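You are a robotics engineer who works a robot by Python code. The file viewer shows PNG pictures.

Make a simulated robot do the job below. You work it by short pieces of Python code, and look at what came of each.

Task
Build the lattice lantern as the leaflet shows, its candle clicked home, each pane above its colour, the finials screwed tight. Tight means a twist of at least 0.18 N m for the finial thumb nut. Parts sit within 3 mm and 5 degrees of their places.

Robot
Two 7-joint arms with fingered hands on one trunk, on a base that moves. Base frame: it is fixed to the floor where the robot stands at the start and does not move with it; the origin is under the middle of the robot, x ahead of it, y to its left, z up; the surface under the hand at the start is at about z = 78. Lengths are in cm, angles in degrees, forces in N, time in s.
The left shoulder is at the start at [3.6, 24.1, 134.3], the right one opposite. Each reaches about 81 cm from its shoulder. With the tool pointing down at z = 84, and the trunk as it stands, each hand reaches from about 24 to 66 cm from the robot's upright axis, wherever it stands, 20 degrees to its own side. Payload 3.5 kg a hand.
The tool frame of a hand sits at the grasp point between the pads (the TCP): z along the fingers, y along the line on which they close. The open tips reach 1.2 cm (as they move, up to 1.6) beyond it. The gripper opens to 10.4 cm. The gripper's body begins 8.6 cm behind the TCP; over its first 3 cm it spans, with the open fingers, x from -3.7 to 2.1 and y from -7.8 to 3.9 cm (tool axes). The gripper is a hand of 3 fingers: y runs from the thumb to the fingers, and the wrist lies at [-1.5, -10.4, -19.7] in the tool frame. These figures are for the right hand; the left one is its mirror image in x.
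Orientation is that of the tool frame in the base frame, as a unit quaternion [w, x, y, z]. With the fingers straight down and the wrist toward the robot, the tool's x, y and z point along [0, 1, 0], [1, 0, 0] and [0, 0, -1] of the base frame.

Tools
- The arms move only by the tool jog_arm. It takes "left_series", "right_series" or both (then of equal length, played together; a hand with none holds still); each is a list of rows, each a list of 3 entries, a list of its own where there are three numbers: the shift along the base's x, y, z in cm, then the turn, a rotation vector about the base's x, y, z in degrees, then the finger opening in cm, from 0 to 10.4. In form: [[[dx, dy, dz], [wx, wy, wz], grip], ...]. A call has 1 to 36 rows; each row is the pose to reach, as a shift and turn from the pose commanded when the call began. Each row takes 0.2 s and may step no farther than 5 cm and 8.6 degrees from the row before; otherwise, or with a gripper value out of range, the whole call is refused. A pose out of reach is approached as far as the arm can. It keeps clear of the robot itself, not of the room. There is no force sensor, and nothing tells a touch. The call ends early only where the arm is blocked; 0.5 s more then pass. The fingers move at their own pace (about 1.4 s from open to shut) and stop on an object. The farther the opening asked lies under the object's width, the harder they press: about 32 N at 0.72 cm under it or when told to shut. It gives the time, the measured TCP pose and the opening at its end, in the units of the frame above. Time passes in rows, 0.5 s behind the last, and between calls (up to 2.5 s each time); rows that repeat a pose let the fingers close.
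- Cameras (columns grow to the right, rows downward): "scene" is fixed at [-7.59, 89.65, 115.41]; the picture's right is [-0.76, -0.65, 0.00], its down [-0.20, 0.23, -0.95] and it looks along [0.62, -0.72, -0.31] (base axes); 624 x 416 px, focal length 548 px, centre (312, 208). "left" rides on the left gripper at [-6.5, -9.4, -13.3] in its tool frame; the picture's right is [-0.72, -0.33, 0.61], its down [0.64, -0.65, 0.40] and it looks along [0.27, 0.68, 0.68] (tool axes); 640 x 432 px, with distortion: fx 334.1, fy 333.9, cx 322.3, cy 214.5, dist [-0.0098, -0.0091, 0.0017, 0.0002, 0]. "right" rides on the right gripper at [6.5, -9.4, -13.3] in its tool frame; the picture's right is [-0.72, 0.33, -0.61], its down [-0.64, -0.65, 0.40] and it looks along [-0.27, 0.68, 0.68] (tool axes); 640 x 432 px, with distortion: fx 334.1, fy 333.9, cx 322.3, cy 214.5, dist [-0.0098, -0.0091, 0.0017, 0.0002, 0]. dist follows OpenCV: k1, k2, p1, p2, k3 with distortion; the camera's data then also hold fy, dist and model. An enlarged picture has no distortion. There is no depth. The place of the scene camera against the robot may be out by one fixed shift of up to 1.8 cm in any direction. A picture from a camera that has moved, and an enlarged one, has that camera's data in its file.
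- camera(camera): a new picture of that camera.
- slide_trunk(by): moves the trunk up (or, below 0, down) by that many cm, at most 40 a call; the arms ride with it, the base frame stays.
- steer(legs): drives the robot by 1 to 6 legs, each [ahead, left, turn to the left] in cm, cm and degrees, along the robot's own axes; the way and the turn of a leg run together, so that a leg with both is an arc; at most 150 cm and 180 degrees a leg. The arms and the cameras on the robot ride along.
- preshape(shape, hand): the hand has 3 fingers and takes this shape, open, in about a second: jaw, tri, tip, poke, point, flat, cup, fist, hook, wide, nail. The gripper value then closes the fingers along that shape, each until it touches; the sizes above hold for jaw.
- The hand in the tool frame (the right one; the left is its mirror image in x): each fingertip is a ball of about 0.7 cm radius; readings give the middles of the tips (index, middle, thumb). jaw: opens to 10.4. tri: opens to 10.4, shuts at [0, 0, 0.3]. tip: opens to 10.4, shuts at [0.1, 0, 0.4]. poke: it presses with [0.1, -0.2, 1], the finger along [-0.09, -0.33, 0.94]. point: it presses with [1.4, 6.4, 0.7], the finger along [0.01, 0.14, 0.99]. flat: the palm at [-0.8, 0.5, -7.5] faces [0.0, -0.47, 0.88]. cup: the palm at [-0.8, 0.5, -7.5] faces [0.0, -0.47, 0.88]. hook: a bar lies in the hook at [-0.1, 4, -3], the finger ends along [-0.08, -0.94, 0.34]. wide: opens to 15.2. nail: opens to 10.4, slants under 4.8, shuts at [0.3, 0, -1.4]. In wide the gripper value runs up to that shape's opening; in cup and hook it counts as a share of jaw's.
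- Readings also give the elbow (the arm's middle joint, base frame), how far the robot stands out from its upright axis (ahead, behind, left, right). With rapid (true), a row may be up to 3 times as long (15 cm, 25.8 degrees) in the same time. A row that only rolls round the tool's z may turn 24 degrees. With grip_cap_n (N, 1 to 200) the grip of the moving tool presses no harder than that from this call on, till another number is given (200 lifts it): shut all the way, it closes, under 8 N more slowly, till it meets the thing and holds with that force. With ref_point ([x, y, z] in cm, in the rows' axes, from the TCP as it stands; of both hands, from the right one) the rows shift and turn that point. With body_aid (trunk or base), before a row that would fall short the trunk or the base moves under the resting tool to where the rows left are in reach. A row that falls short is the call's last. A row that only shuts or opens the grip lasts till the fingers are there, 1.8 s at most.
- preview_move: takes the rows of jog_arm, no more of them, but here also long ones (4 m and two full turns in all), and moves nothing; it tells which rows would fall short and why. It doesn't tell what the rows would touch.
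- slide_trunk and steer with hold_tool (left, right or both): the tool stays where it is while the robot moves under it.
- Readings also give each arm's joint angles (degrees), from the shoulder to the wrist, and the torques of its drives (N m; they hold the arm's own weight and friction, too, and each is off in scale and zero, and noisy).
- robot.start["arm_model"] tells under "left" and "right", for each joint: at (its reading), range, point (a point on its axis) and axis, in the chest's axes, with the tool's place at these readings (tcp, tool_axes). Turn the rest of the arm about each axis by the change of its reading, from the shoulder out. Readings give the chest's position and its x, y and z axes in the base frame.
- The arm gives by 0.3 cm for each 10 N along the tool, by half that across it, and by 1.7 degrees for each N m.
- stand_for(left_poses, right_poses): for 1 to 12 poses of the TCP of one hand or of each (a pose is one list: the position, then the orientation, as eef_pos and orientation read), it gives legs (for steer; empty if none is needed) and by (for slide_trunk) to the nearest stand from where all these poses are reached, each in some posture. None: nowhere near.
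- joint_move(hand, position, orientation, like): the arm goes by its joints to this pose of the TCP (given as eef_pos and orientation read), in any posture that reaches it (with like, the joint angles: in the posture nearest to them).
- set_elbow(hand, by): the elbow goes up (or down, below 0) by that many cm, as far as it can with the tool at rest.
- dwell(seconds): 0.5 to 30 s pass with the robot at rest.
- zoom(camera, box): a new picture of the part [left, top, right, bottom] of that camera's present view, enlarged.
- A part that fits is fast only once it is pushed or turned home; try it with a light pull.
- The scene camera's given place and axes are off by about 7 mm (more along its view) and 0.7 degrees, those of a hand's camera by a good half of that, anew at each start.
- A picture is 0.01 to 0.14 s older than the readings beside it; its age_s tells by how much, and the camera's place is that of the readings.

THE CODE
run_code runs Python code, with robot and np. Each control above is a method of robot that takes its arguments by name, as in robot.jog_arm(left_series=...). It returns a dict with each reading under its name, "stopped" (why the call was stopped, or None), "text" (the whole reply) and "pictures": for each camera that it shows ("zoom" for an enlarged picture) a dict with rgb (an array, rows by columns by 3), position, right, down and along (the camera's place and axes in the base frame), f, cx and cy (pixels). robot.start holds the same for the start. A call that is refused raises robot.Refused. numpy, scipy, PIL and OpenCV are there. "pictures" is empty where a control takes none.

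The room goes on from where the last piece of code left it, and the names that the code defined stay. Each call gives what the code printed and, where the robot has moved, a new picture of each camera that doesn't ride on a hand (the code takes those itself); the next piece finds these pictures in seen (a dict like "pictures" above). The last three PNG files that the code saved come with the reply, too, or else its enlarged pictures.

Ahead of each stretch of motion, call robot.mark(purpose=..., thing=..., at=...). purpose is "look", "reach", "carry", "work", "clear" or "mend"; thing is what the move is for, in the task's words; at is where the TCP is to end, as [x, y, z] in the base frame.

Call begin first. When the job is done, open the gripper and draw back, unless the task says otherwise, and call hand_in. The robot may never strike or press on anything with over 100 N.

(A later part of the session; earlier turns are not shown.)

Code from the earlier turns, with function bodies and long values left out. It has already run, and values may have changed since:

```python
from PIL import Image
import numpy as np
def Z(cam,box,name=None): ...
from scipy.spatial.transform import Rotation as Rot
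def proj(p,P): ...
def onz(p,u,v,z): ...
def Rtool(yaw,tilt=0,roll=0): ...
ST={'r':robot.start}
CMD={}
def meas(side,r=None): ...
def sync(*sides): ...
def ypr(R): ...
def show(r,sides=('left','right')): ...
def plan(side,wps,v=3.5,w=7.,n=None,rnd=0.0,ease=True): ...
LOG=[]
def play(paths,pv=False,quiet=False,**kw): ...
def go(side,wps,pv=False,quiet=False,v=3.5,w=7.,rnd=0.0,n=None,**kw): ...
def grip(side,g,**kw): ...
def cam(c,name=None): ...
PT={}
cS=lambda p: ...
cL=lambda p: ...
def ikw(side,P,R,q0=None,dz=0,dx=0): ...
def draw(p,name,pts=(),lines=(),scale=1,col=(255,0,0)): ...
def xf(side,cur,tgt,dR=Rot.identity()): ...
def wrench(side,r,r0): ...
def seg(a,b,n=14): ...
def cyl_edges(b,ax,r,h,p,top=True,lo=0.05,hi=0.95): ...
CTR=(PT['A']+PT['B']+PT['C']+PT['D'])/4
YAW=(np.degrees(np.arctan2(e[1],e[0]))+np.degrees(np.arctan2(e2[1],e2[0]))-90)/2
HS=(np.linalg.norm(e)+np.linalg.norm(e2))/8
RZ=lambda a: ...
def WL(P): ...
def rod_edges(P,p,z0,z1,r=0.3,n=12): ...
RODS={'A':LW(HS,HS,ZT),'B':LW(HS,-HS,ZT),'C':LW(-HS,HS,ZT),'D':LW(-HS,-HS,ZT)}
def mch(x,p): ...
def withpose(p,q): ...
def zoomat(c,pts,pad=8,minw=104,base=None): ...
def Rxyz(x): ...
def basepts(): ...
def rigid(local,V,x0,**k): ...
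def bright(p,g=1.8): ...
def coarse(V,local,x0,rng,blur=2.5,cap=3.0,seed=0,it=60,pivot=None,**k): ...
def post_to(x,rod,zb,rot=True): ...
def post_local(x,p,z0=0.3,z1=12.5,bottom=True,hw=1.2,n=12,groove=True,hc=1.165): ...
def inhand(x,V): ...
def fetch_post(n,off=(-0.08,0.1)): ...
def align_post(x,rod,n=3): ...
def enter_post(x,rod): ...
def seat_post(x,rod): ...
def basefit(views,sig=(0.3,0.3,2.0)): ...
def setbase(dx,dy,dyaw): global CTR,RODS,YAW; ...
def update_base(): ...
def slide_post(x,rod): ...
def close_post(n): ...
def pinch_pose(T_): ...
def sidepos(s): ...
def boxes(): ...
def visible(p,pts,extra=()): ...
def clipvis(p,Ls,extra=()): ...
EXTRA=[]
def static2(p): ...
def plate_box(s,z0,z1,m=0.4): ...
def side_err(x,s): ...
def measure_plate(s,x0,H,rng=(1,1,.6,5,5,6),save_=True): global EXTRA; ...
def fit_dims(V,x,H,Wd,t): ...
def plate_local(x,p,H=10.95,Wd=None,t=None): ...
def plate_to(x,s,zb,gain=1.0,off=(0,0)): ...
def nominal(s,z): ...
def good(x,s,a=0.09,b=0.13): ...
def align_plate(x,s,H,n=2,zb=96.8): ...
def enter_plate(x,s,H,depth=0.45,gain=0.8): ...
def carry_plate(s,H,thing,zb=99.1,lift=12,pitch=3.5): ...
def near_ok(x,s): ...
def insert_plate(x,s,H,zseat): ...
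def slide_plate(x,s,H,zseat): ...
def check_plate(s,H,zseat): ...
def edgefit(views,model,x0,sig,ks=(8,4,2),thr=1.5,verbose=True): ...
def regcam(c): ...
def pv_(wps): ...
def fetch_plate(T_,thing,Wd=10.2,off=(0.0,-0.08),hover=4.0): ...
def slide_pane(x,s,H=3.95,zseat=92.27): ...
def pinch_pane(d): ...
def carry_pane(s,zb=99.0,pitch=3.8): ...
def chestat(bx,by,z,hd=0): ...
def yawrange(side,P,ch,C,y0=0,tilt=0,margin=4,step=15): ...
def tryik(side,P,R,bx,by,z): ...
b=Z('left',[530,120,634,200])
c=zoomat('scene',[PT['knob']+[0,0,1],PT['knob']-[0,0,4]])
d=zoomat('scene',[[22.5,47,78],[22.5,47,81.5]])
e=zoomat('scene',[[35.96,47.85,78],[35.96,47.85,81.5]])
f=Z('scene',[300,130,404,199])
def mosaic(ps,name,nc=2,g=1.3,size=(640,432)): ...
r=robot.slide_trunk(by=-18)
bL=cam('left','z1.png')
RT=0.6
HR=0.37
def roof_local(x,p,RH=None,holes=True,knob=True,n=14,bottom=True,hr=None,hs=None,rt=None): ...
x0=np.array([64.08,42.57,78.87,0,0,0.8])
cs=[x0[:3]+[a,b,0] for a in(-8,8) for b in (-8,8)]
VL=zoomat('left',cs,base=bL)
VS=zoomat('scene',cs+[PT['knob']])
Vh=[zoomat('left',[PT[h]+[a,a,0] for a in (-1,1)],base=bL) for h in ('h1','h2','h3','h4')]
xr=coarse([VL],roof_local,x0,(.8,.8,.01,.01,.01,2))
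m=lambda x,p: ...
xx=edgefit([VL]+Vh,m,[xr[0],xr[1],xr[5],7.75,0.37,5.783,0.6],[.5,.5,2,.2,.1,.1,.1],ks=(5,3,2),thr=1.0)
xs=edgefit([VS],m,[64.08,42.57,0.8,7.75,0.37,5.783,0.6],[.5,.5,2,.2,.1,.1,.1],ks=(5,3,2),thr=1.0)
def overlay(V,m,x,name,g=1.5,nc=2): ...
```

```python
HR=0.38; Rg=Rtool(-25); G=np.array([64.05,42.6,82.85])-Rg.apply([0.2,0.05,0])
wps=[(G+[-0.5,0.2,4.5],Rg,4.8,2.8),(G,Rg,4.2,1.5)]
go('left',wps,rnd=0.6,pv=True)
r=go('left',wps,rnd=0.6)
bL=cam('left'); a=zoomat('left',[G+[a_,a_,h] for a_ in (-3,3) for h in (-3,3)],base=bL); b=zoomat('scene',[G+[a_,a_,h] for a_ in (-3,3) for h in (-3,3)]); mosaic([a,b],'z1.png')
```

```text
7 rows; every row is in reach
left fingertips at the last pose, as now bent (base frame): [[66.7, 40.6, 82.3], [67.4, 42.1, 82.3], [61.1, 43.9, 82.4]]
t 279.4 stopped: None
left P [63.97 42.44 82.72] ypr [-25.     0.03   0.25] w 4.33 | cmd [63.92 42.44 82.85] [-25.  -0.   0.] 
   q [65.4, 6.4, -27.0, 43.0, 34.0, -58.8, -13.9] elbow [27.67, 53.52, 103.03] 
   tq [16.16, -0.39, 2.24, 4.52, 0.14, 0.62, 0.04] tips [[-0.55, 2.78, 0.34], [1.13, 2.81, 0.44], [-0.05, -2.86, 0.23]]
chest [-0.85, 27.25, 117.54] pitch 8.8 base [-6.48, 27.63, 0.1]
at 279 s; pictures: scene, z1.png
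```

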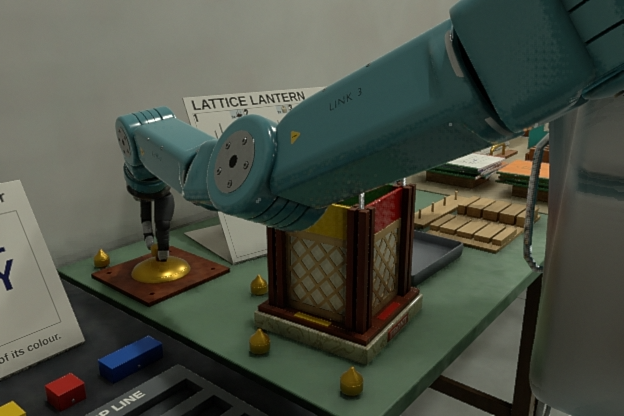

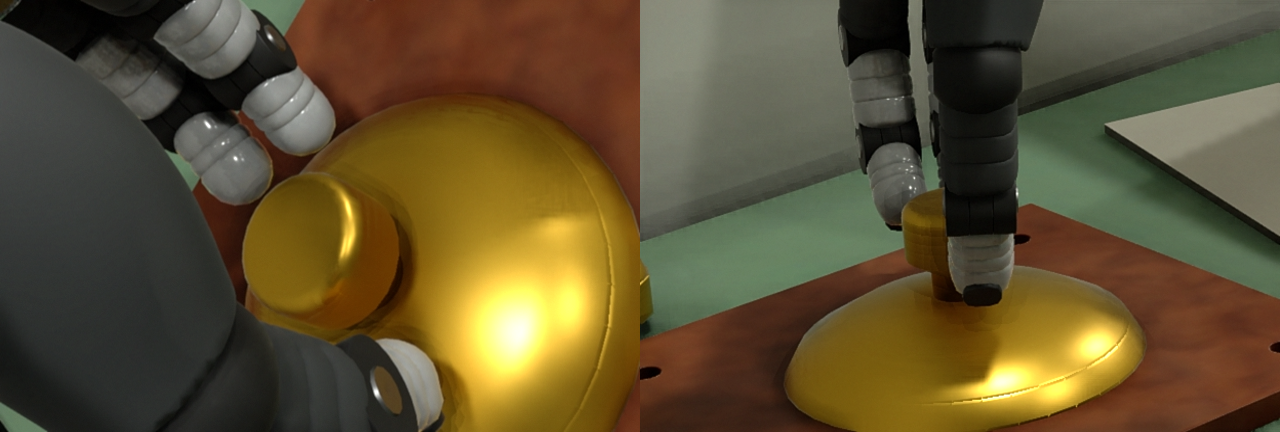

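```python
r=grip('left',0.0,grip_cap_n=20,quiet=True); print(r['left_width'],r['left_fingertips']); r0=r
robot.mark(purpose='carry',thing='roof',at=[CTR[0],CTR[1],101.0])
P,R=CMD['left']
r=go('left',[(P+[-0.3,0,2.5],R,None,1.2),([58,45.5,92],Rtool(-23),None,2.8)],rnd=0.8); print(wrench('left',r,r0))
bL=cam('left','z1.png')
```

```text
1.83 [[-0.78, 1.5, 0.34], [1.11, 1.58, 0.46], [0.04, -1.79, 0.25]]
t 283.4 stopped: None
left P [58.19 45.65 92.03] ypr [-23.     0.29   0.22] w 1.68 | cmd [58.  45.5 92. ] [-23.  -0.   0.] 
   q [57.9, 17.3, -23.8, 79.8, 34.1, -82.2, -0.9] elbow [25.11, 59.31, 100.22] 
   tq [16.48, 0.46, 3.79, 3.9, 0.15, 0.71, 0.03] tips [[-0.66, 1.41, 0.46], [1.15, 1.55, 0.43], [0.04, -1.79, 0.25]]
chest [-0.89, 27.29, 117.44] pitch 8.9 base [-6.48, 27.63, 0.1]
(array([-0.1,  1.8, -0.5]), array([-0.98, -0.11, -0.1 ]), array([ 0.5,  0.5, -0.1]))
at 283 s; pictures: scene, z1.png
```

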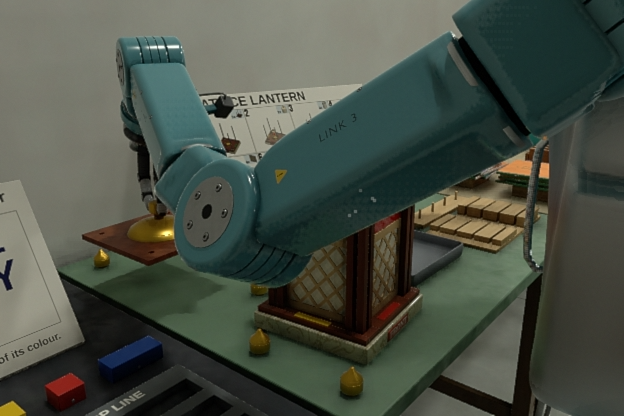

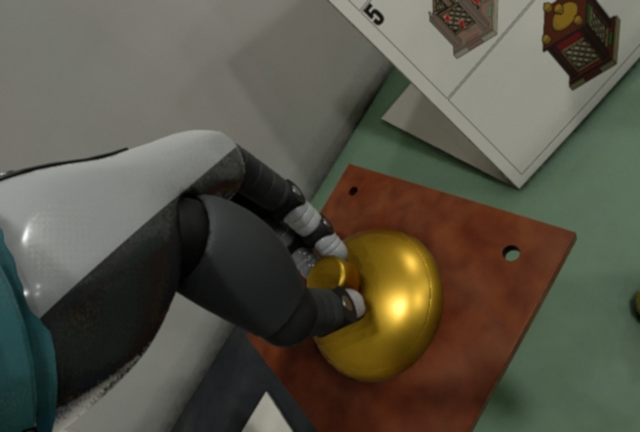

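```python
r=robot.slide_trunk(by=19); ST['r']=r; LOG.append(r); sync(); show(r)
def roof_in_hand(x0):
    bL=cam('left'); cs=[x0[:3]+RZ(x0[5]).apply([a,b,0]) for a in(-8,8) for b in (-8,8)]
    VL=zoomat('left',cs,base=bL); VS=zoomat('scene',cs+[x0[:3]+[0,0,4]])
    x=coarse([VL],roof_local,x0,(1,1,.8,6,6,8),knob=False)
    m=rigid(roof_local,[VL,VS],x,knob=False); x=edgefit([VL,VS],m,x,[.5,.5,.5,3,3,3],ks=(6,3,2),thr=1.0)
    overlay([VL,VS],m,x,'z1.png'); return x
P,R=meas('left'); x0=np.r_[P+R.apply([0.2,0.05,3.9]),0,0,0.9+2]
xr=roof_in_hand(x0); print('in tool',R.inv().apply(xr[:3]-P))
```

```text
t 286.3 stopped: None
left P [ 58.18  45.5  110.68] ypr [-23.     0.19   0.29] w 1.68 | cmd [ 58.18  45.5  110.68] [-23.     0.19   0.29] 
   q [58.2, 12.8, -23.7, 63.3, 33.4, -76.0, -7.0] elbow [23.14, 56.97, 121.91] 
   tq [18.06, 1.09, 3.5, 4.76, 0.22, 0.71, 0.04] tips [[-0.66, 1.41, 0.46], [1.15, 1.55, 0.43], [0.04, -1.79, 0.25]]
right P [ 42.    13.01 108.73] ypr [72.12  6.36  0.19] w 2.97 | cmd [ 42.    13.01 108.73] [72.12  6.36  0.19] 
   q [50.5, 39.1, -45.2, 94.3, 83.2, -69.4, -35.0] elbow [16.74, -14.4, 121.18] 
   tq [17.53, 1.9, 4.94, 1.84, 0.43, 0.52, 0.07] tips [[0.56, 2.12, 0.34], [-1.16, 2.2, 0.33], [0.06, -2.17, 0.35]]
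chest [-5.15, 27.4, 136.27] pitch 2.1 base [-6.47, 27.63, 0.1]
coarse [ 58.12  45.76 107.02  -0.35   0.98   2.21] 0.77
fit [ 58.18  45.82 106.97  -0.6    1.29   2.13] n [80, 91] med res 0.51 inl 0.86
in tool [ 0.28 -0.14  3.72]
at 286 s; pictures: scene, z1.png
```

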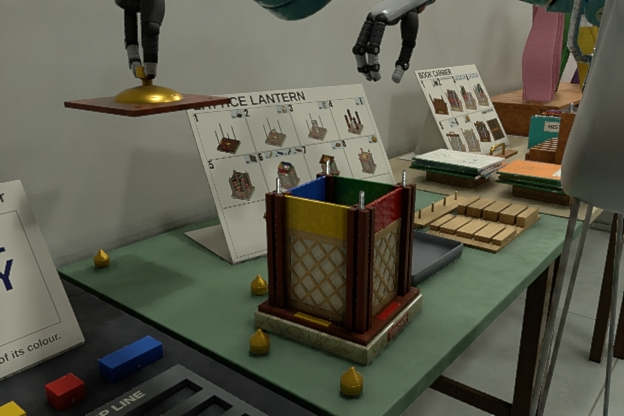

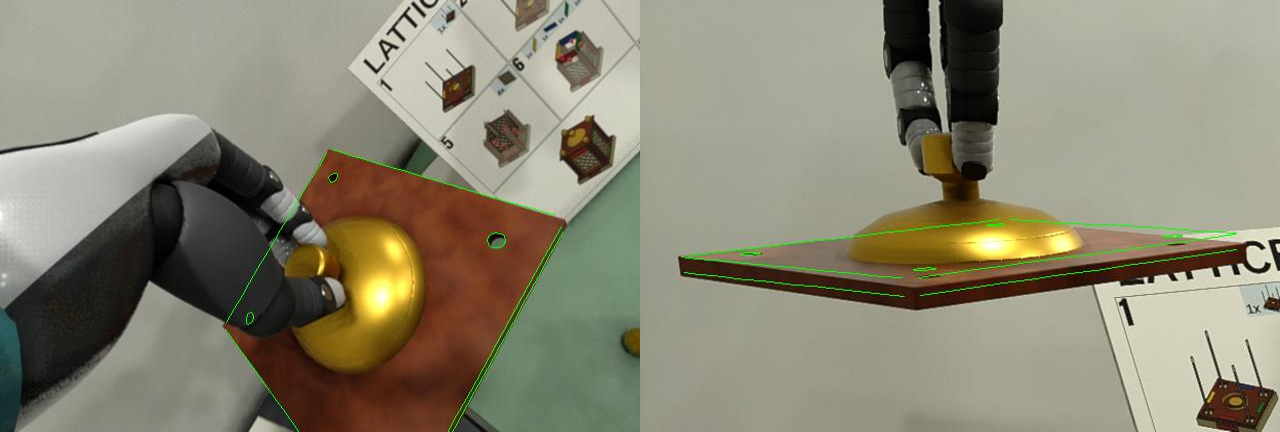

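```python
def roof_to(x,z,gain=1.0,off=(0,0)):
    dR=Rot.from_rotvec((RZ(YAW)*Rxyz(x).inv()).as_rotvec()*gain)
    return xf('left',x[:3],[CTR[0]+off[0],CTR[1]+off[1],z],dR)
xr2=xr.copy(); xr2[2]=106.75; xr2[3:5]*=0.7
Pn,Rn=roof_to(xr2,99.75); print(Pn,ypr(Rn))
wps=[(Pn+[4,1.8,3.0],Rn,None,3.0),(Pn+[0,0,1.2],Rn,None,2.0),(Pn,Rn,None,1.0)]
go('left',wps,rnd=0.8,pv=True); print(ikw('left',Pn,Rn))
```

```text
[ 33.44  34.62 103.68] [-17.6    0.86   1.03]
13 rows; every row is in reach
left fingertips at the last pose, as now bent (base frame): [[34.5, 33.7, 103.5], [35.1, 35.3, 103.5], [31.6, 35.2, 103.6]]
(array([ 18.,  12., -37., 124.,   5., -95.,  24.]), 0.0, array([  7.4,  56.1, 108.2]))
at 286 s; pictures: scene
```

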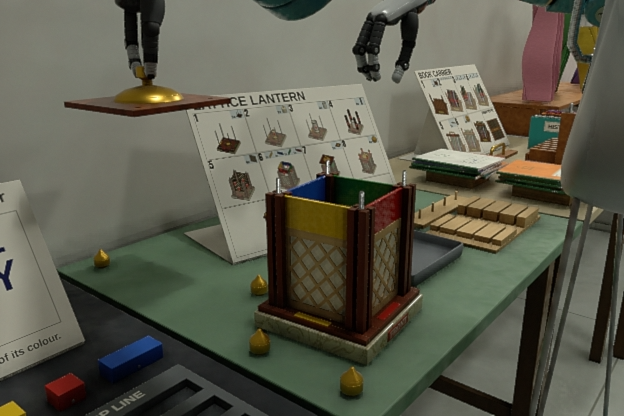

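```python
r=go('left',wps,rnd=0.8)
bL=cam('left','z1.png'); bR=cam('right','z2.png')
```

```text
t 289.4 stopped: None
left P [ 33.23  34.61 103.94] ypr [-17.66   0.73   0.6 ] w 1.68 | cmd [ 33.44  34.62 103.68] [-17.6    0.86   1.03] 
   q [20.0, 14.7, -38.4, 125.2, 7.1, -95.1, 27.2] elbow [8.2, 57.54, 108.54] 
   tq [9.21, -1.49, 2.58, 4.1, -0.4, 0.78, 0.03] tips [[-0.49, 1.49, 0.41], [1.15, 1.55, 0.43], [0.04, -1.79, 0.25]]
chest [-5.13, 27.33, 136.24] pitch 2.1 base [-6.48, 27.63, 0.1]
at 289 s; pictures: scene, z1.png, z2.png
```

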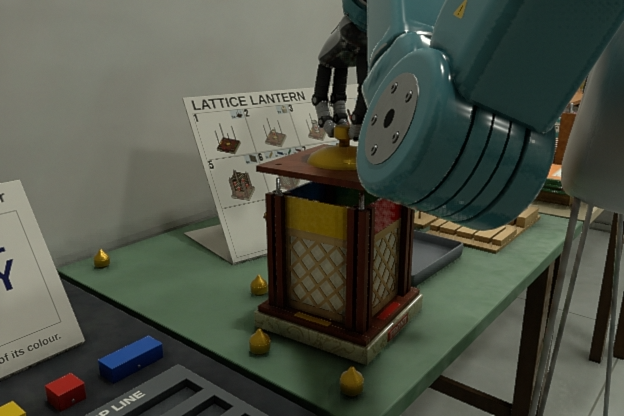

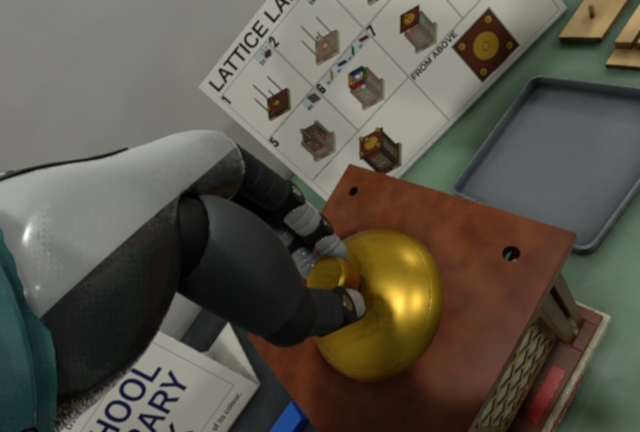

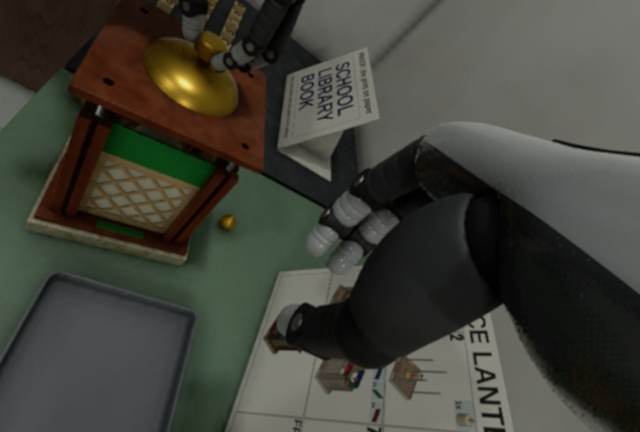

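```python
def roofbox(z): return [(np.array([-8,-8,z-0.8]),np.array([8,8,z+0.15])),(np.array([-4.7,-4.7,z]),np.array([4.7,4.7,z+2.2]))]
SC0=cS(cam('scene'))
def roof_vis(x,p,**k):
    Ls=roof_local(x,p,knob=False,**k); R=Rxyz(x); out=[]
    o=np.asarray(p['position']); isS=np.linalg.norm(o-SC0['position'])<3; isL=np.linalg.norm(o-meas('left')[0])<19
    for L in Ls:
        Wp=np.asarray(x[:3])+R.apply(L); v=np.ones(len(L),bool)
        # dome + hand
        d=o-Wp; t=np.linspace(0.01,1,120); Q=Wp[:,None]+t[None,:,None]*d[:,None]-np.asarray(x[:3]); rr=np.hypot(Q[...,0],Q[...,1]); h=Q[...,2]
        v&=~(((rr/4.9)**2+(h/2.5)**2<1)&(h>0)|((rr<3.3)&(h>2)&(h<9))).any(1)
        if isS: uv=proj(SC0,Wp); v&=uv[:,0]<SMASK
        if isL: uv=proj(cL(bL),Wp); v&=uv[:,0]>335
        i=0
        while i<len(L):
            if v[i]:
                j=i
                while j<len(L) and v[j]: j+=1
                if j-i>=3: out.append(L[i:j])
                i=j
            else: i+=1
    return out
SMASK=354
def measure_roof(z,rng=(.6,.6,.5,3,3,3)):
    global EXTRA,bL
    EXTRA=roofbox(z); bR,wR=regcam('right'); EXTRA=[]; bL=cam('left')
    x0=np.array([CTR[0],CTR[1],z,0,0,YAW]); cs=[x0[:3]+RZ(YAW).apply([a,b,h]) for a in(-8,8) for b in (-8,8) for h in (0,-3)]
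    V=[withpose(zoomat('right',cs,base=bR),wR),zoomat('scene',[RODS[k]+[0,0,h] for k in 'AC' for h in (-3,3)]+[cs[6]])]
    x=coarse(V,roof_vis,x0,rng,blur=2.0)
    for k in 'BD': V.append(withpose(zoomat('right',[[RODS[k][0]+a,RODS[k][1]+a,z+h] for a in (-2,2) for h in (-3,1)],base=bR),wR))
    m=rigid(roof_vis,V,x); x=edgefit(V,m,x,[.5,.5,.5,3,3,3],ks=(4,3,2),thr=1.0)
    print('>> d',RZ(-YAW).apply(x[:3]-x0[:3]*[1,1,0]),'tilt',x[3:5],'yaw',round(x[5]-YAW,2))
    for k in 'ABCD':
        l=WL(RODS[k]); l=np.array([l[0],l[1],-RT]); h=x[:3]+Rxyz(x).apply(l); print(k,(h-RODS[k]).round(2),end=' ')
    print()
    mm=lambda x_,p:m(x_,p)+[L for P in RODS.values() for L in clipvis(p,rod_edges(P,p,96.6,98.2,n=5,r=0.29),roofbox(x[2]))]
    overlay(V,mm,x,'z1.png'); return x,V
x,V=measure_roof(99.9)
D=zoomat('left',[[RODS['D'][0]+a,RODS['D'][1]+a,99.9] for a in (-1,1)],base=bL); B_=zoomat('left',[[RODS['B'][0]+a,RODS['B'][1]+a,99.9] for a in (-1,1)],base=bL); mosaic([D,B_],'z2.png',g=1.8)
```

```text
fit [-0.04 -0.09  0.1   0.01 -0.01  0.01] n [80] med res 0.26 inl 0.95
coarse [33.31 35.05 99.94  0.28 -1.05  7.02] 0.9
fit [ 33.37  34.91 100.04  -0.15  -0.43   7.6 ] n [107, 37, 27, 21] med res 0.29 inl 0.92
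>> d [ -0.11  -0.05 100.04] tilt [-0.15 -0.43] yaw 0.07
A [-0.11 -0.05  1.16] B [-0.09 -0.05  1.2 ] C [-0.1  -0.07  1.07] D [-0.09 -0.07  1.12]
at 289 s; pictures: z1.png, z2.png
```

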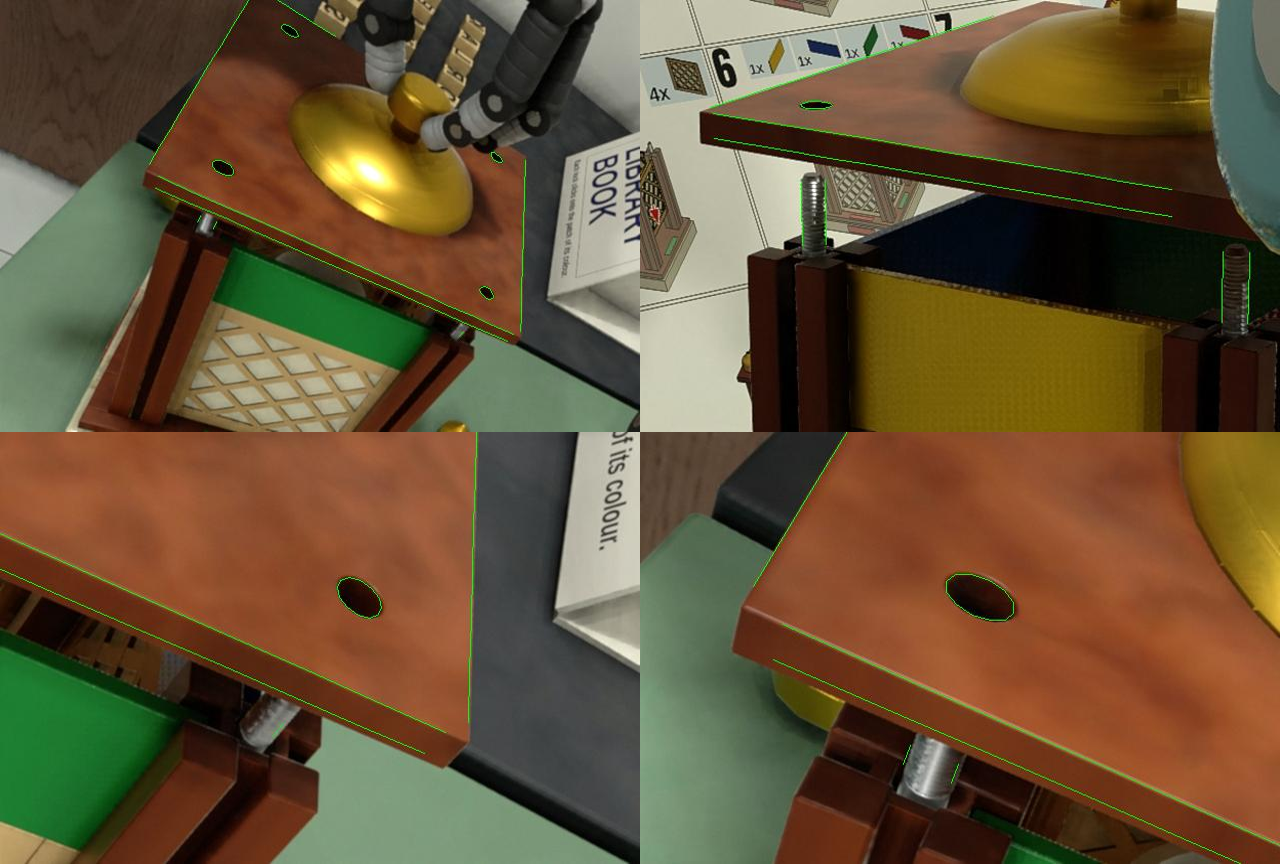

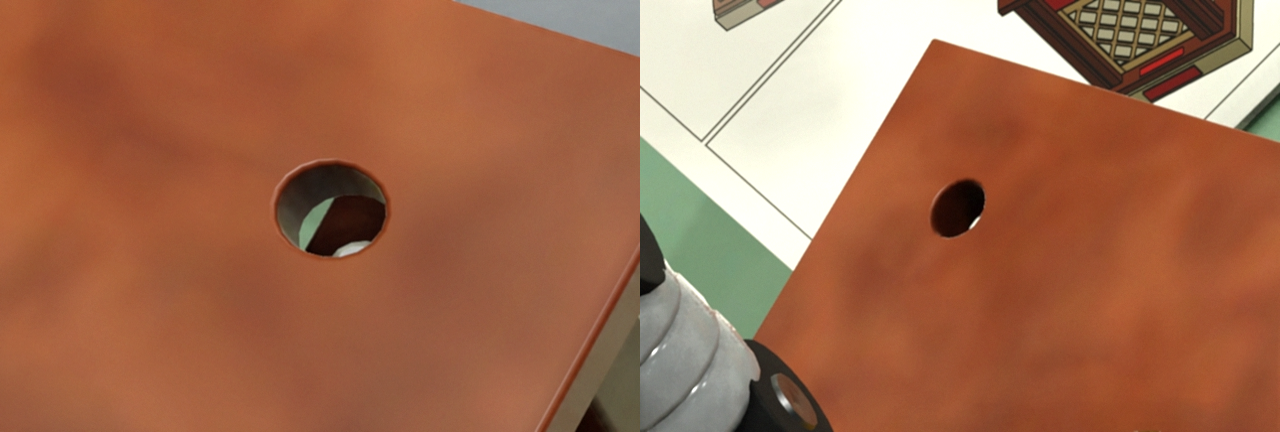

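```python
RT=0.8
x,V=measure_roof(100.0,rng=(.3,.3,.3,1.5,1.5,1.5))
r0=ST['r']; Pn,Rn=roof_to(x,99.3,gain=0.8); P,R=CMD['left']
r=play({'left':[(np.r_[Pn[:2],P[2]+(Pn[2]-P[2])*k],Rn,0.0) for k in (0.5,1)]},quiet=True); print(wrench('left',r,r0))
x,V=measure_roof(99.3,rng=(.4,.4,.4,1.5,1.5,1.5))
D=zoomat('left',[[RODS['D'][0]+a,RODS['D'][1]+a,99.3] for a in (-1,1)],base=bL); B_=zoomat('left',[[RODS['B'][0]+a,RODS['B'][1]+a,99.3] for a in (-1,1)],base=bL); mosaic([D,B_],'z2.png',g=1.8)
```

```text
fit [-0.04 -0.09  0.11  0.01 -0.    0.01] n [81] med res 0.22 inl 0.95
coarse [ 33.38  34.94 100.03  -0.13  -0.45   7.45] 0.97
fit [ 33.36  34.92 100.04  -0.18  -0.44   7.62] n [109, 49, 32, 27] med res 0.27 inl 0.94
>> d [ -0.12  -0.04 100.04] tilt [-0.18 -0.44] yaw 0.08
A [-0.11 -0.05  0.96] B [-0.1  -0.05  1.01] C [-0.11 -0.06  0.88] D [-0.09 -0.06  0.93] 
(array([-2.2,  1.4, -1.2]), array([-0.66, -0.47,  0.13]), array([-1.4,  0.3,  0.1]))
fit [-0.04 -0.09  0.11  0.01 -0.01  0.  ] n [81] med res 0.2 inl 0.96
coarse [33.41 34.95 99.28  0.13 -0.17  7.32] 0.97
fit [33.42 34.98 99.3   0.16 -0.11  7.5 ] n [112, 49, 33, 27] med res 0.3 inl 0.92
>> d [-0.05  0.01 99.3 ] tilt [ 0.16 -0.11] yaw -0.04
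A [-0.04  0.    0.23] B [-0.05  0.    0.2 ] C [-0.04  0.01  0.2 ] D [-0.05  0.01  0.17]
at 290 s; pictures: scene, z1.png, z2.png
```

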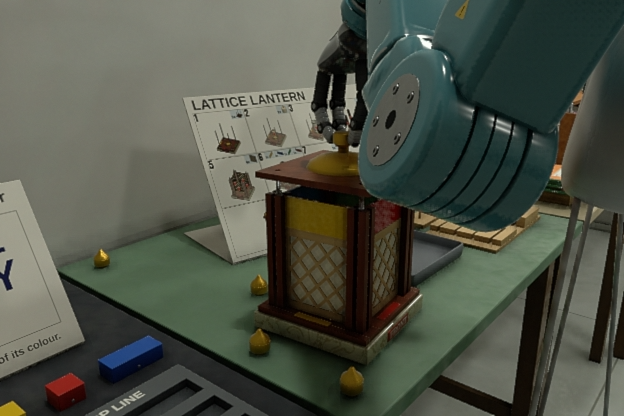

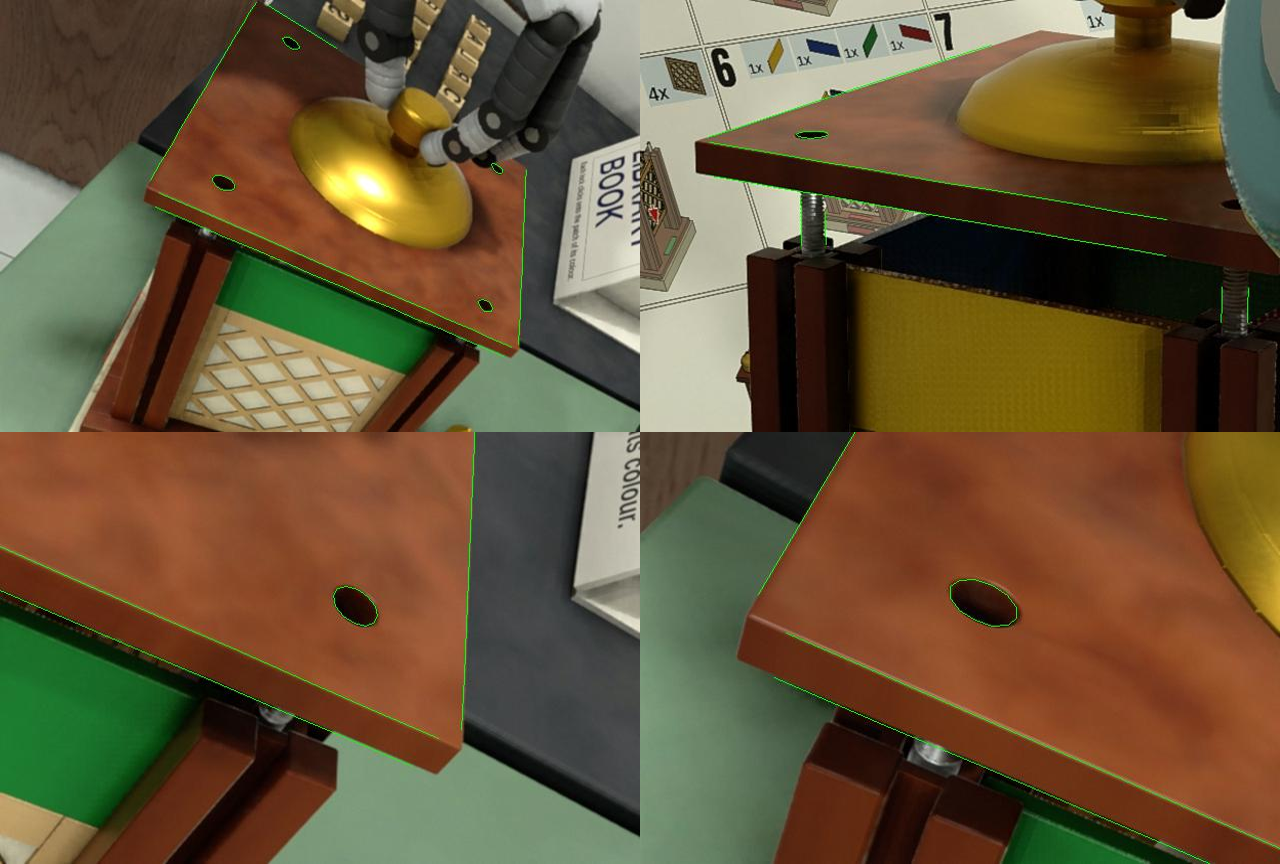

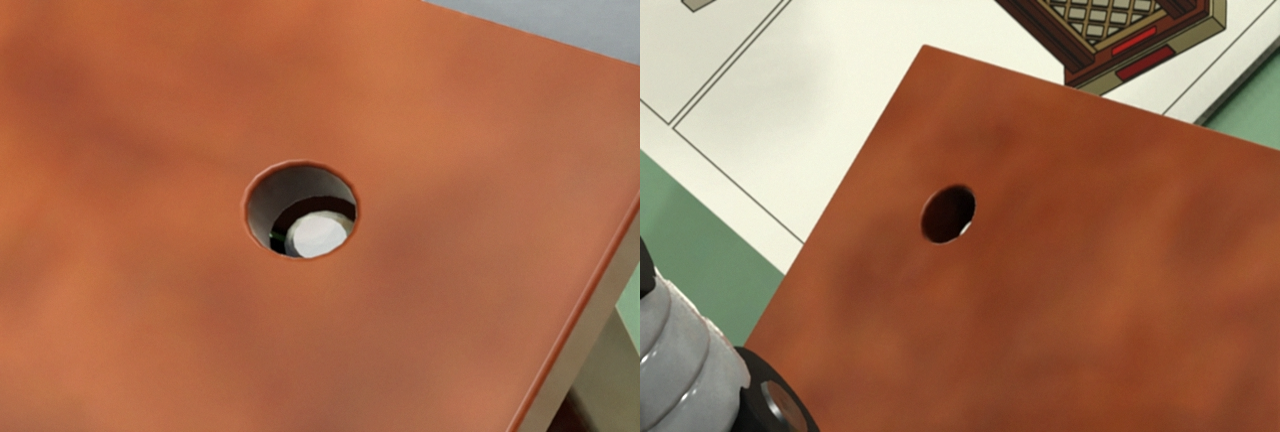

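```python
r0=ST['r']; P,R=CMD['left']; d=np.array([0.04,0,0])
r=play({'left':[(P+d+[0,0,-k],R,0.0) for k in (0.2,0.45,0.75)]},quiet=True); F=wrench('left',r,r0)[2]; print(F,np.array(r['left_eef_pos'])-np.array(r0['left_eef_pos']))
if F[2]>-4:
    r=play({'left':[(P+d+[0,0,-k],R,0.0) for k in (1.25,1.7,2.0,2.2)]},quiet=True); F=wrench('left',r,r0)[2]; print(F,np.array(r['left_eef_pos'])-np.array(r0['left_eef_pos']))
    x,V=measure_roof(97.3,rng=(.4,.4,.6,2,2,1.5))
else: x,V=measure_roof(98.9,rng=(.4,.4,.6,3,3,1.5))
```

```text
[-1.7  2.1  1. ] [ 0.07  0.01 -0.8 ]
[ 1.8 -0.9 -1.7] [ 0.19 -0.07 -2.12]
fit [-0.02 -0.06  0.07  0.01  0.04 -0.02] n [93] med res 0.29 inl 0.85
coarse [33.6  35.   97.27  0.21  0.02  7.23] 0.8
fit [33.59 34.95 97.31 -0.18 -0.    7.44] n [110, 49, 33, 27] med res 0.5 inl 0.91
>> d [ 0.12 -0.03 97.31] tilt [-0.18 -0.  ] yaw -0.09
A [ 0.13 -0.03 -1.81] B [ 0.11 -0.03 -1.77] C [ 0.13 -0.01 -1.8 ] D [ 0.11 -0.01 -1.76]
at 292 s; pictures: scene, z1.png
```

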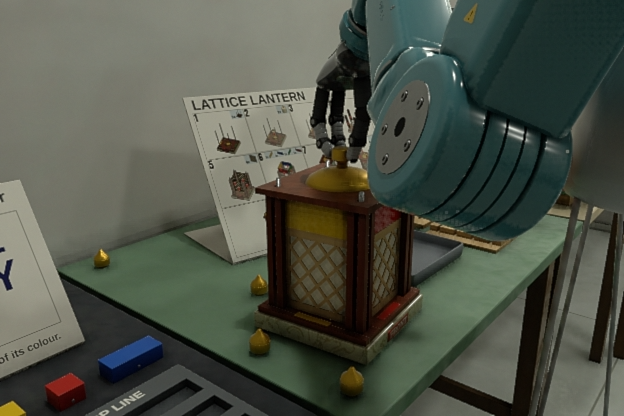

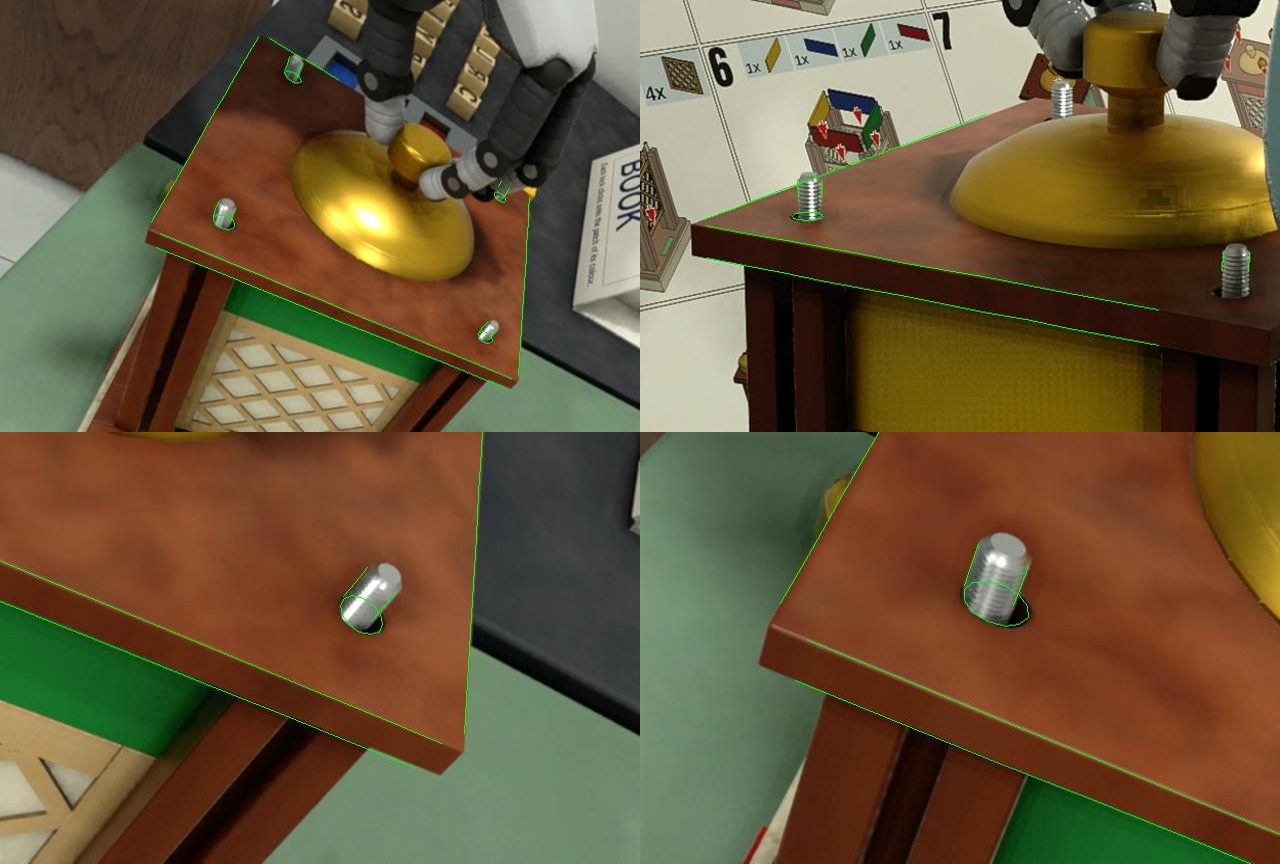

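```python
ZR=97.3
def rev_edges(prof,o,n=4):
    # silhouette of a surface of revolution (local), o = camera in local coords
    out=[]; prof=np.array(prof,float); v=np.r_[o[:2],0]; d=np.linalg.norm(v); v/=d; w=np.cross([0,0,1],v)
    for (r0_,z0),(r1,z1) in zip(prof[:-1],prof[1:]):
        t=np.linspace(0.15,0.85,n); rr=r0_+(r1-r0_)*t; zz=z0+(z1-z0)*t; k=(r1-r0_)/(z1-z0)
        c=(rr+k*(o[2]-zz))/d
        if np.all(np.abs(c)<0.97):
            for s in (1,-1):
                a=s*np.arccos(c); out.append(rr[:,None]*(np.outer(np.cos(a),v)+np.outer(np.sin(a),w))+np.outer(zz,[0,0,1]))
    return out,v,w
F3=zoomat('scene',[[22.5,47,78],[22.5,47,81.5]]); F2=zoomat('scene',[[35.96,47.85,78],[35.96,47.85,81.5]])
im=np.asarray(bright(F3,1.6)['rgb']).astype(np.uint8)[110:360,190:440]; im2=np.asarray(bright(F2,1.6)['rgb']).astype(np.uint8)[90:340,190:440]
Image.fromarray(np.hstack([im,im2])).resize((1500,750),Image.BICUBIC).save('z1.png')
print(F3['rgb'].shape,F3['f'],proj(F2,[[35.96,47.85,81.2],[35.96,47.85,78.25]]))
```

```text
(416, 624, 3) 3290.9 [[309.29 145.31]
 [314.29 273.17]]
at 292 s; pictures: z1.png
```

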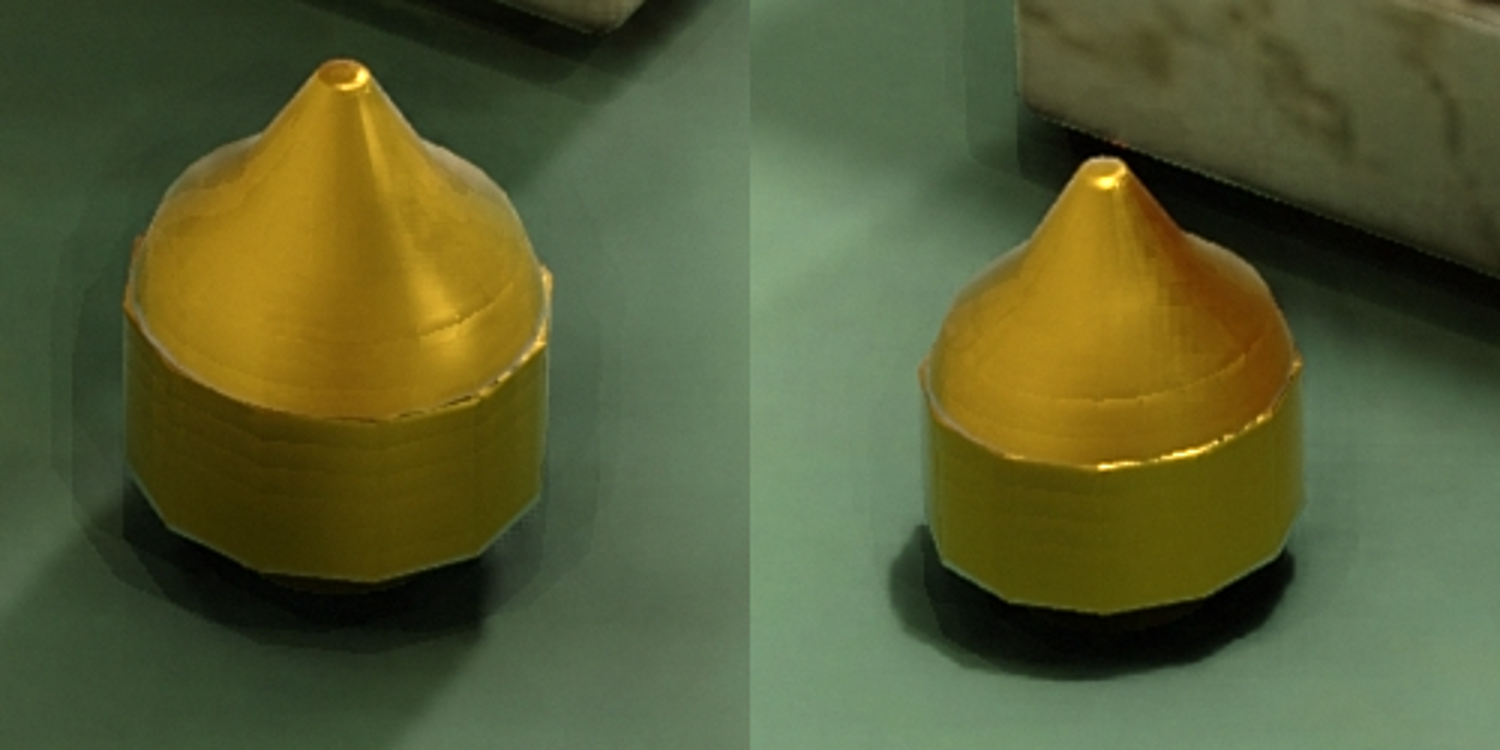

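```python
t3=onz(F3,304.3,134,81.2); t2=onz(F2,307.7,145.7,81.2); print(t3,t2)
def hz(p,u,v,c,r):
    # height where pixel ray meets the near side of a vertical cylinder radius r about c
    o=np.asarray(p['position']); d=onz(p,u,v,70)-o; d/=np.linalg.norm(d); e=o[:2]-c[:2]; A=d[:2]@d[:2]; B=2*e@d[:2]; C=e@e-r*r
    t=(-B-np.sqrt(B*B-4*A*C))/(2*A); return (o+t*d)[2]
print('dia',141.7/F3['f']*np.linalg.norm(F3['position']-(t3-[0,0,2])),127/F2['f']*np.linalg.norm(F2['position']-(t2-[0,0,2])))
print('f3 top',hz(F3,305,250,t3,1.28),'bot',hz(F3,303.3,303.3,t3,1.28),'collar',[hz(F3,301.7,309,t3,r_) for r_ in (0.8,0.9,1.0)])
print('f2 top',hz(F2,190+355/3,90+467/3,t2,1.3),'bot',hz(F2,190+355/3,90+613/3,t2,1.3),'collar',[hz(F2,190+360/3,90+635/3,t2,r_) for r_ in (0.8,0.9,1.0)])
FP=[(1.28,0.4),(1.28,1.55),(1.2,1.58),(1.02,2.0),(0.55,2.35),(0.15,2.95)]
def fin_local(x,p,rings=True,prof=None):
    o=Rxyz(x).inv().apply(np.asarray(p['position'])-np.asarray(x[:3])); Ls,v,w=rev_edges([FP[0],FP[1]],o,5); Ls+=rev_edges(FP[2:],o,4)[0]
    t=np.radians(np.linspace(-78,78,14)); e=np.outer(np.cos(t),v)+np.outer(np.sin(t),w)
    if rings: Ls+=[1.27*e+[0,0,FP[0][1]],1.27*e+[0,0,FP[1][1]]]
    return Ls
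m=lambda x,p:[x[:3]+L for L in fin_local(x,p)]
ims=[]
for p,t in ((F3,t3),(F2,t2)):
    draw(bright(p,1.6),'t.jpg',lines=m(np.r_[t[:2],78.25,0,0,0],p),col=(0,255,0),scale=3); ims.append(np.array(Image.open('t.jpg'))[300:1050,570:1320])
Image.fromarray(np.hstack(ims)).save('z1.png')
```

```text
[22.71 46.99 81.2 ] [35.97 47.88 81.2 ]
dia 2.6823028277743246 2.6698027307877887
f3 top 79.7015292172963 bot 78.59648155173534 collar [np.float64(78.11916373009957), np.float64(78.19362460061299), np.float64(78.26808317277468)]
f2 top 79.70789680774453 bot 78.59736212907896 collar [np.float64(78.10697796863512), np.float64(78.17125164642931), np.float64(78.23547087962253)]
at 292 s; pictures: z1.png
```

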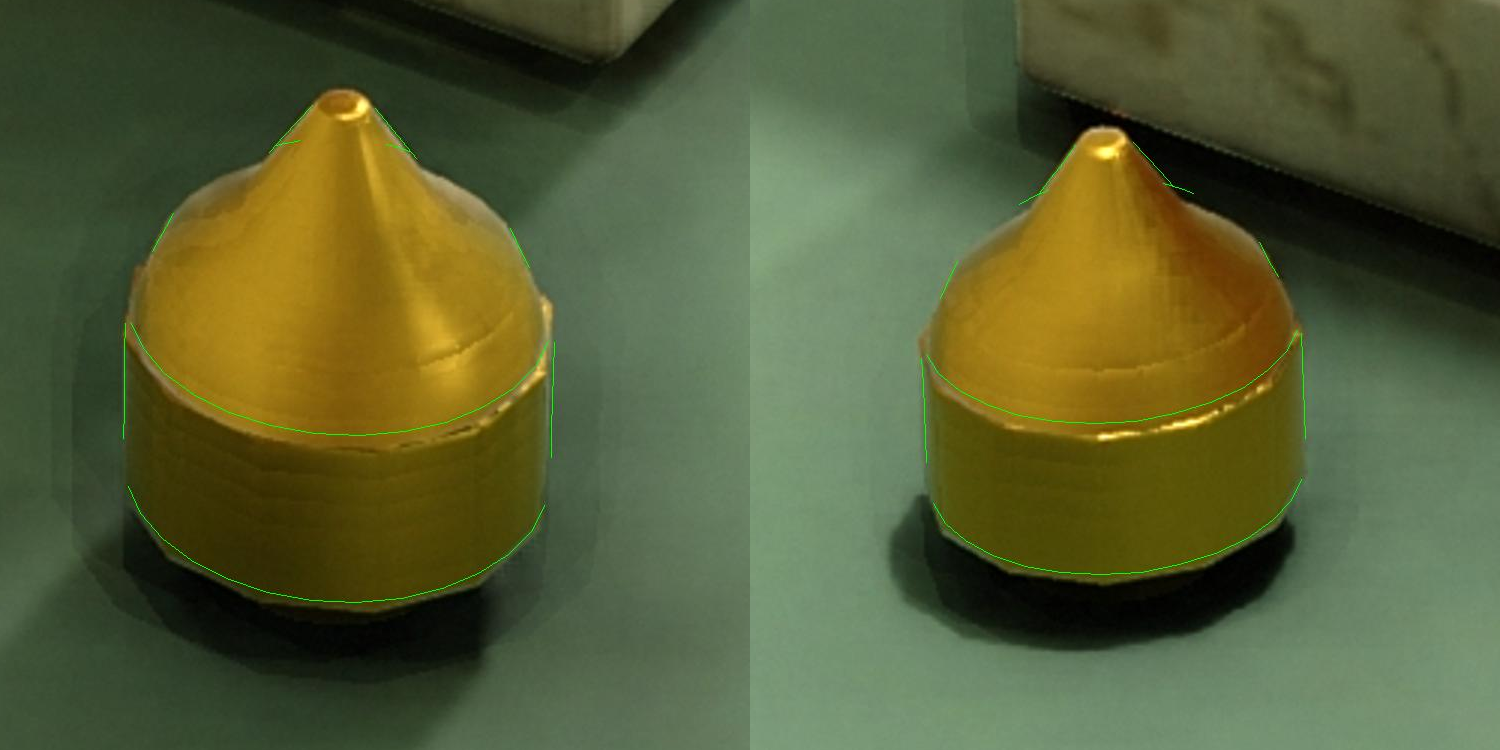

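```python
FP=[(1.28,0.4),(1.28,1.5),(1.2,1.53),(1.0,1.98),(0.55,2.28),(0.15,3.0)]
PT['f2']=t2; PT['f3']=t3
P,R=CMD['left']; Rg=Rtool(-35); G=np.r_[t2[:2],79.55]-Rg.apply([0.12,0.05,0])
lw=[(P+[0,0,4.5],R,None,2.5),([35.5,49.5,104],Rtool(-32),None,3.5),([35.8,50,92],Rg,None,3.5),(G+[0,0.3,5],Rg,None,2.5)]
pl=plan('left',lw,rnd=1.0); pl=[(P,R,3.4),(P+[0,0,0.1],R,4.0)]+[(p,r_,4.2) for p,r_,g in pl]
pr=plan('right',[([45.5,15,100],Rtool(86,20),3.0)],n=len(pl))
play({'left':pl,'right':pr},pv=True)
q=np.array(ST['r']['left_joint angles'])
for p,r_,g in pl[::3]:
    q,e,el=ikw('left',p,r_,q0=q); print(p,q,e,el)
```

```text
16 rows; every row is in reach
left fingertips at the last pose, as now bent (base frame): [[36.6, 47.0, 84.4], [37.6, 48.2, 84.4], [34.3, 49.2, 84.5]]
right fingertips at the last pose, as now bent (base frame): [[45.0, 17.3, 100.6], [46.7, 17.2, 100.6], [45.3, 13.1, 99.2]]
[ 33.61  34.66 100.73] [ 18.  15. -39. 121.   5. -89.  27.] 0.0 [  6.9  57.7 108.3]
[ 33.67  35.13 103.99] [ 20.  15. -38. 125.   8. -95.  26.] 0.0 [  8.3  57.3 108.8]
[ 34.74  43.52 104.5 ] [ 18.  28. -24. 126.  29. -87.  13.] 0.0 [  6.7  64.6 110.7]
[35.6  49.67 99.88] [ 11.  36. -17. 117.  42. -73.  -3.] 0.0 [  3.5  68.6 112.1]
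[35.81 49.56 90.47] [  8.  33. -21. 102.  40. -58. -13.] 0.0 [  2.   66.8 110.6]
[35.86 48.11 84.55] [  8.  28. -24.  91.  38. -49. -17.] 0.0 [  2.2  64.4 109.3]
at 292 s; pictures: scene
```

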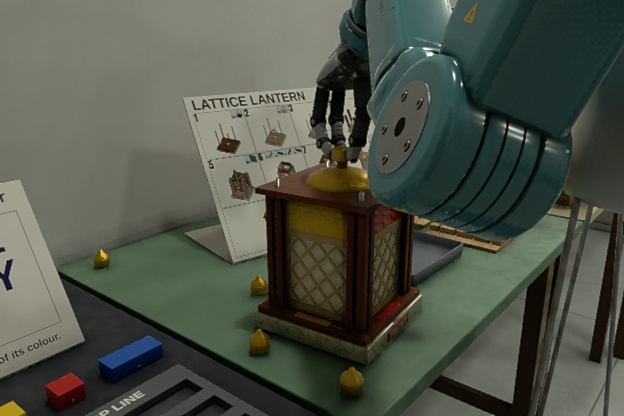

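```python
robot.mark(purpose='reach',thing='finial',at=G.tolist())
r=play({'left':pl,'right':pr})
bL=cam('left'); bR=cam('right','z2.png')
def fin_on_table(t,bL):
    p=zoomat('left',[t+[a,b,h] for a in (-2,2) for b in (-2,2) for h in (-3,0.5)],base=bL); x0=np.r_[t[:2],78.2,0,0,0]
    x=coarse([p],fin_local,x0,(.7,.7,.01,.01,.01,.01),blur=2.0); m=rigid(fin_local,[p],x); x=edgefit([p],m,x,[.5,.5,.002,.01,.01,.01],ks=(4,2),thr=1.0)
    overlay([cL(bL),p],m,x,'z1.png'); print('finial',x[:3],'vs',t); return x
xf_=fin_on_table(t2,bL); update_base()
```

```text
t 295.8 stopped: None
left P [35.58 48.25 84.7 ] ypr [-34.97  -0.05  -0.1 ] w 4.24 | cmd [35.86 48.11 84.55] [-35.  -0.   0.] 
   q [7.0, 27.8, -23.7, 91.4, 38.1, -49.3, -17.5] elbow [1.8, 64.47, 109.61] 
   tq [6.51, 3.65, 3.49, 4.49, 0.18, 0.48, 0.06] tips [[-0.55, 2.79, 0.48], [1.12, 2.86, 0.34], [-0.05, -3.0, 0.31]]
right P [ 45.43  15.11 100.18] ypr [86.11 19.6  -0.38] w 2.97 | cmd [ 45.5  15.  100. ] [86. 20.  0.] 
   q [47.8, 24.6, -41.0, 58.6, 98.8, -71.3, -79.9] elbow [18.74, -7.63, 118.01] 
   tq [18.78, 1.15, 3.2, 2.94, 0.59, 0.25, 0.17] tips [[0.56, 2.12, 0.34], [-1.16, 2.2, 0.33], [0.06, -2.17, 0.35]]
chest [-5.23, 27.29, 136.4] pitch 2.0 base [-6.48, 27.63, 0.1]
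coarse [36.22 47.84 78.2  -0.   -0.01  0.  ] 0.89
fit [36.16 47.85 78.2  -0.   -0.01  0.  ] n [51] med res 0.46 inl 0.76
Traceback (most recent call last):
  File "code154", line 8, in <module>
    xf_=fin_on_table(t2,bL); update_base()
  File "code154", line 7, in fin_on_table
    overlay([cL(bL),p],m,x,'z1.png'); print('finial',x[:3],'vs',t); return x
    ~~~~~~~^^^^^^^^^^^^^^^^^^^^^^^^^
  File "code142", line 24, in overlay
    draw(bright(p,g),'t.jpg',lines=m(x,p),col=(0,255,0)); ims.append(np.array(Image.open('t.jpg').resize((640,432))))
                                   ~^^^^^
  File "code58", line 17, in m
    R=Rxyz(x); return [np.asarray(x[:3])+R.apply(L) for L in D[id(p)]]
                                                             ~^^^^^^^
KeyError: 139881819360128
at 296 s; pictures: scene, z2.png
```

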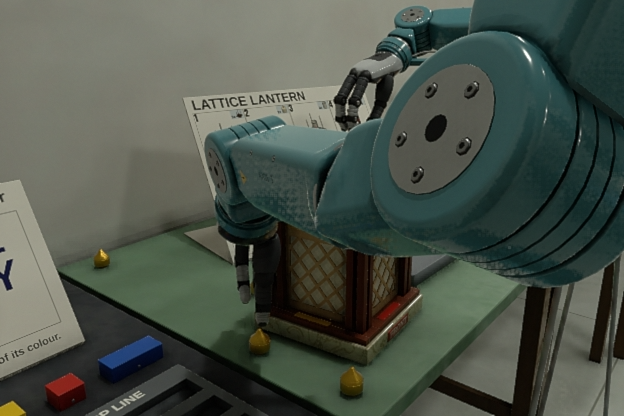

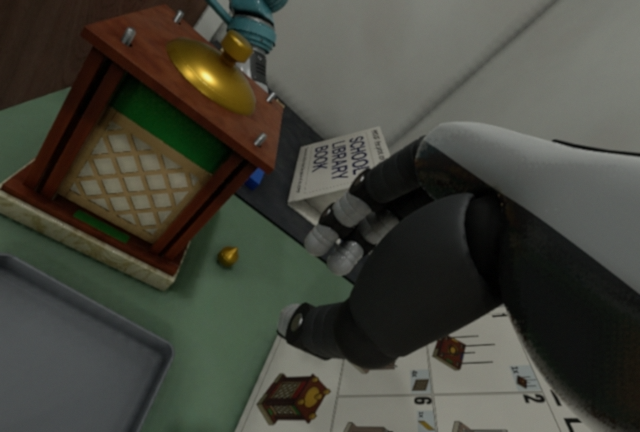

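```python
def fin_on_table(t,bL):
    p=zoomat('left',[t+[a,b,h] for a in (-2,2) for b in (-2,2) for h in (-3,0.5)],base=bL); x0=np.r_[t[:2],78.2,0,0,0]
    x=coarse([p],fin_local,x0,(.7,.7,.01,.01,.01,.01),blur=2.0); b=cL(bL); m=rigid(fin_local,[p,b],x); x=edgefit([p],m,x,[.5,.5,.002,.01,.01,.01],ks=(4,2),thr=1.0)
    overlay([b,p],m,x,'z1.png'); print('finial',x[:3],'vs',t); return x
xf_=fin_on_table(t2,bL)
```

```text
coarse [36.22 47.84 78.19 -0.   -0.01  0.  ] 0.89
fit [36.16 47.85 78.19 -0.   -0.01  0.  ] n [51] med res 0.5 inl 0.8
finial [36.16 47.85 78.19] vs [35.97 47.88 81.2 ]
at 296 s; pictures: z1.png
```

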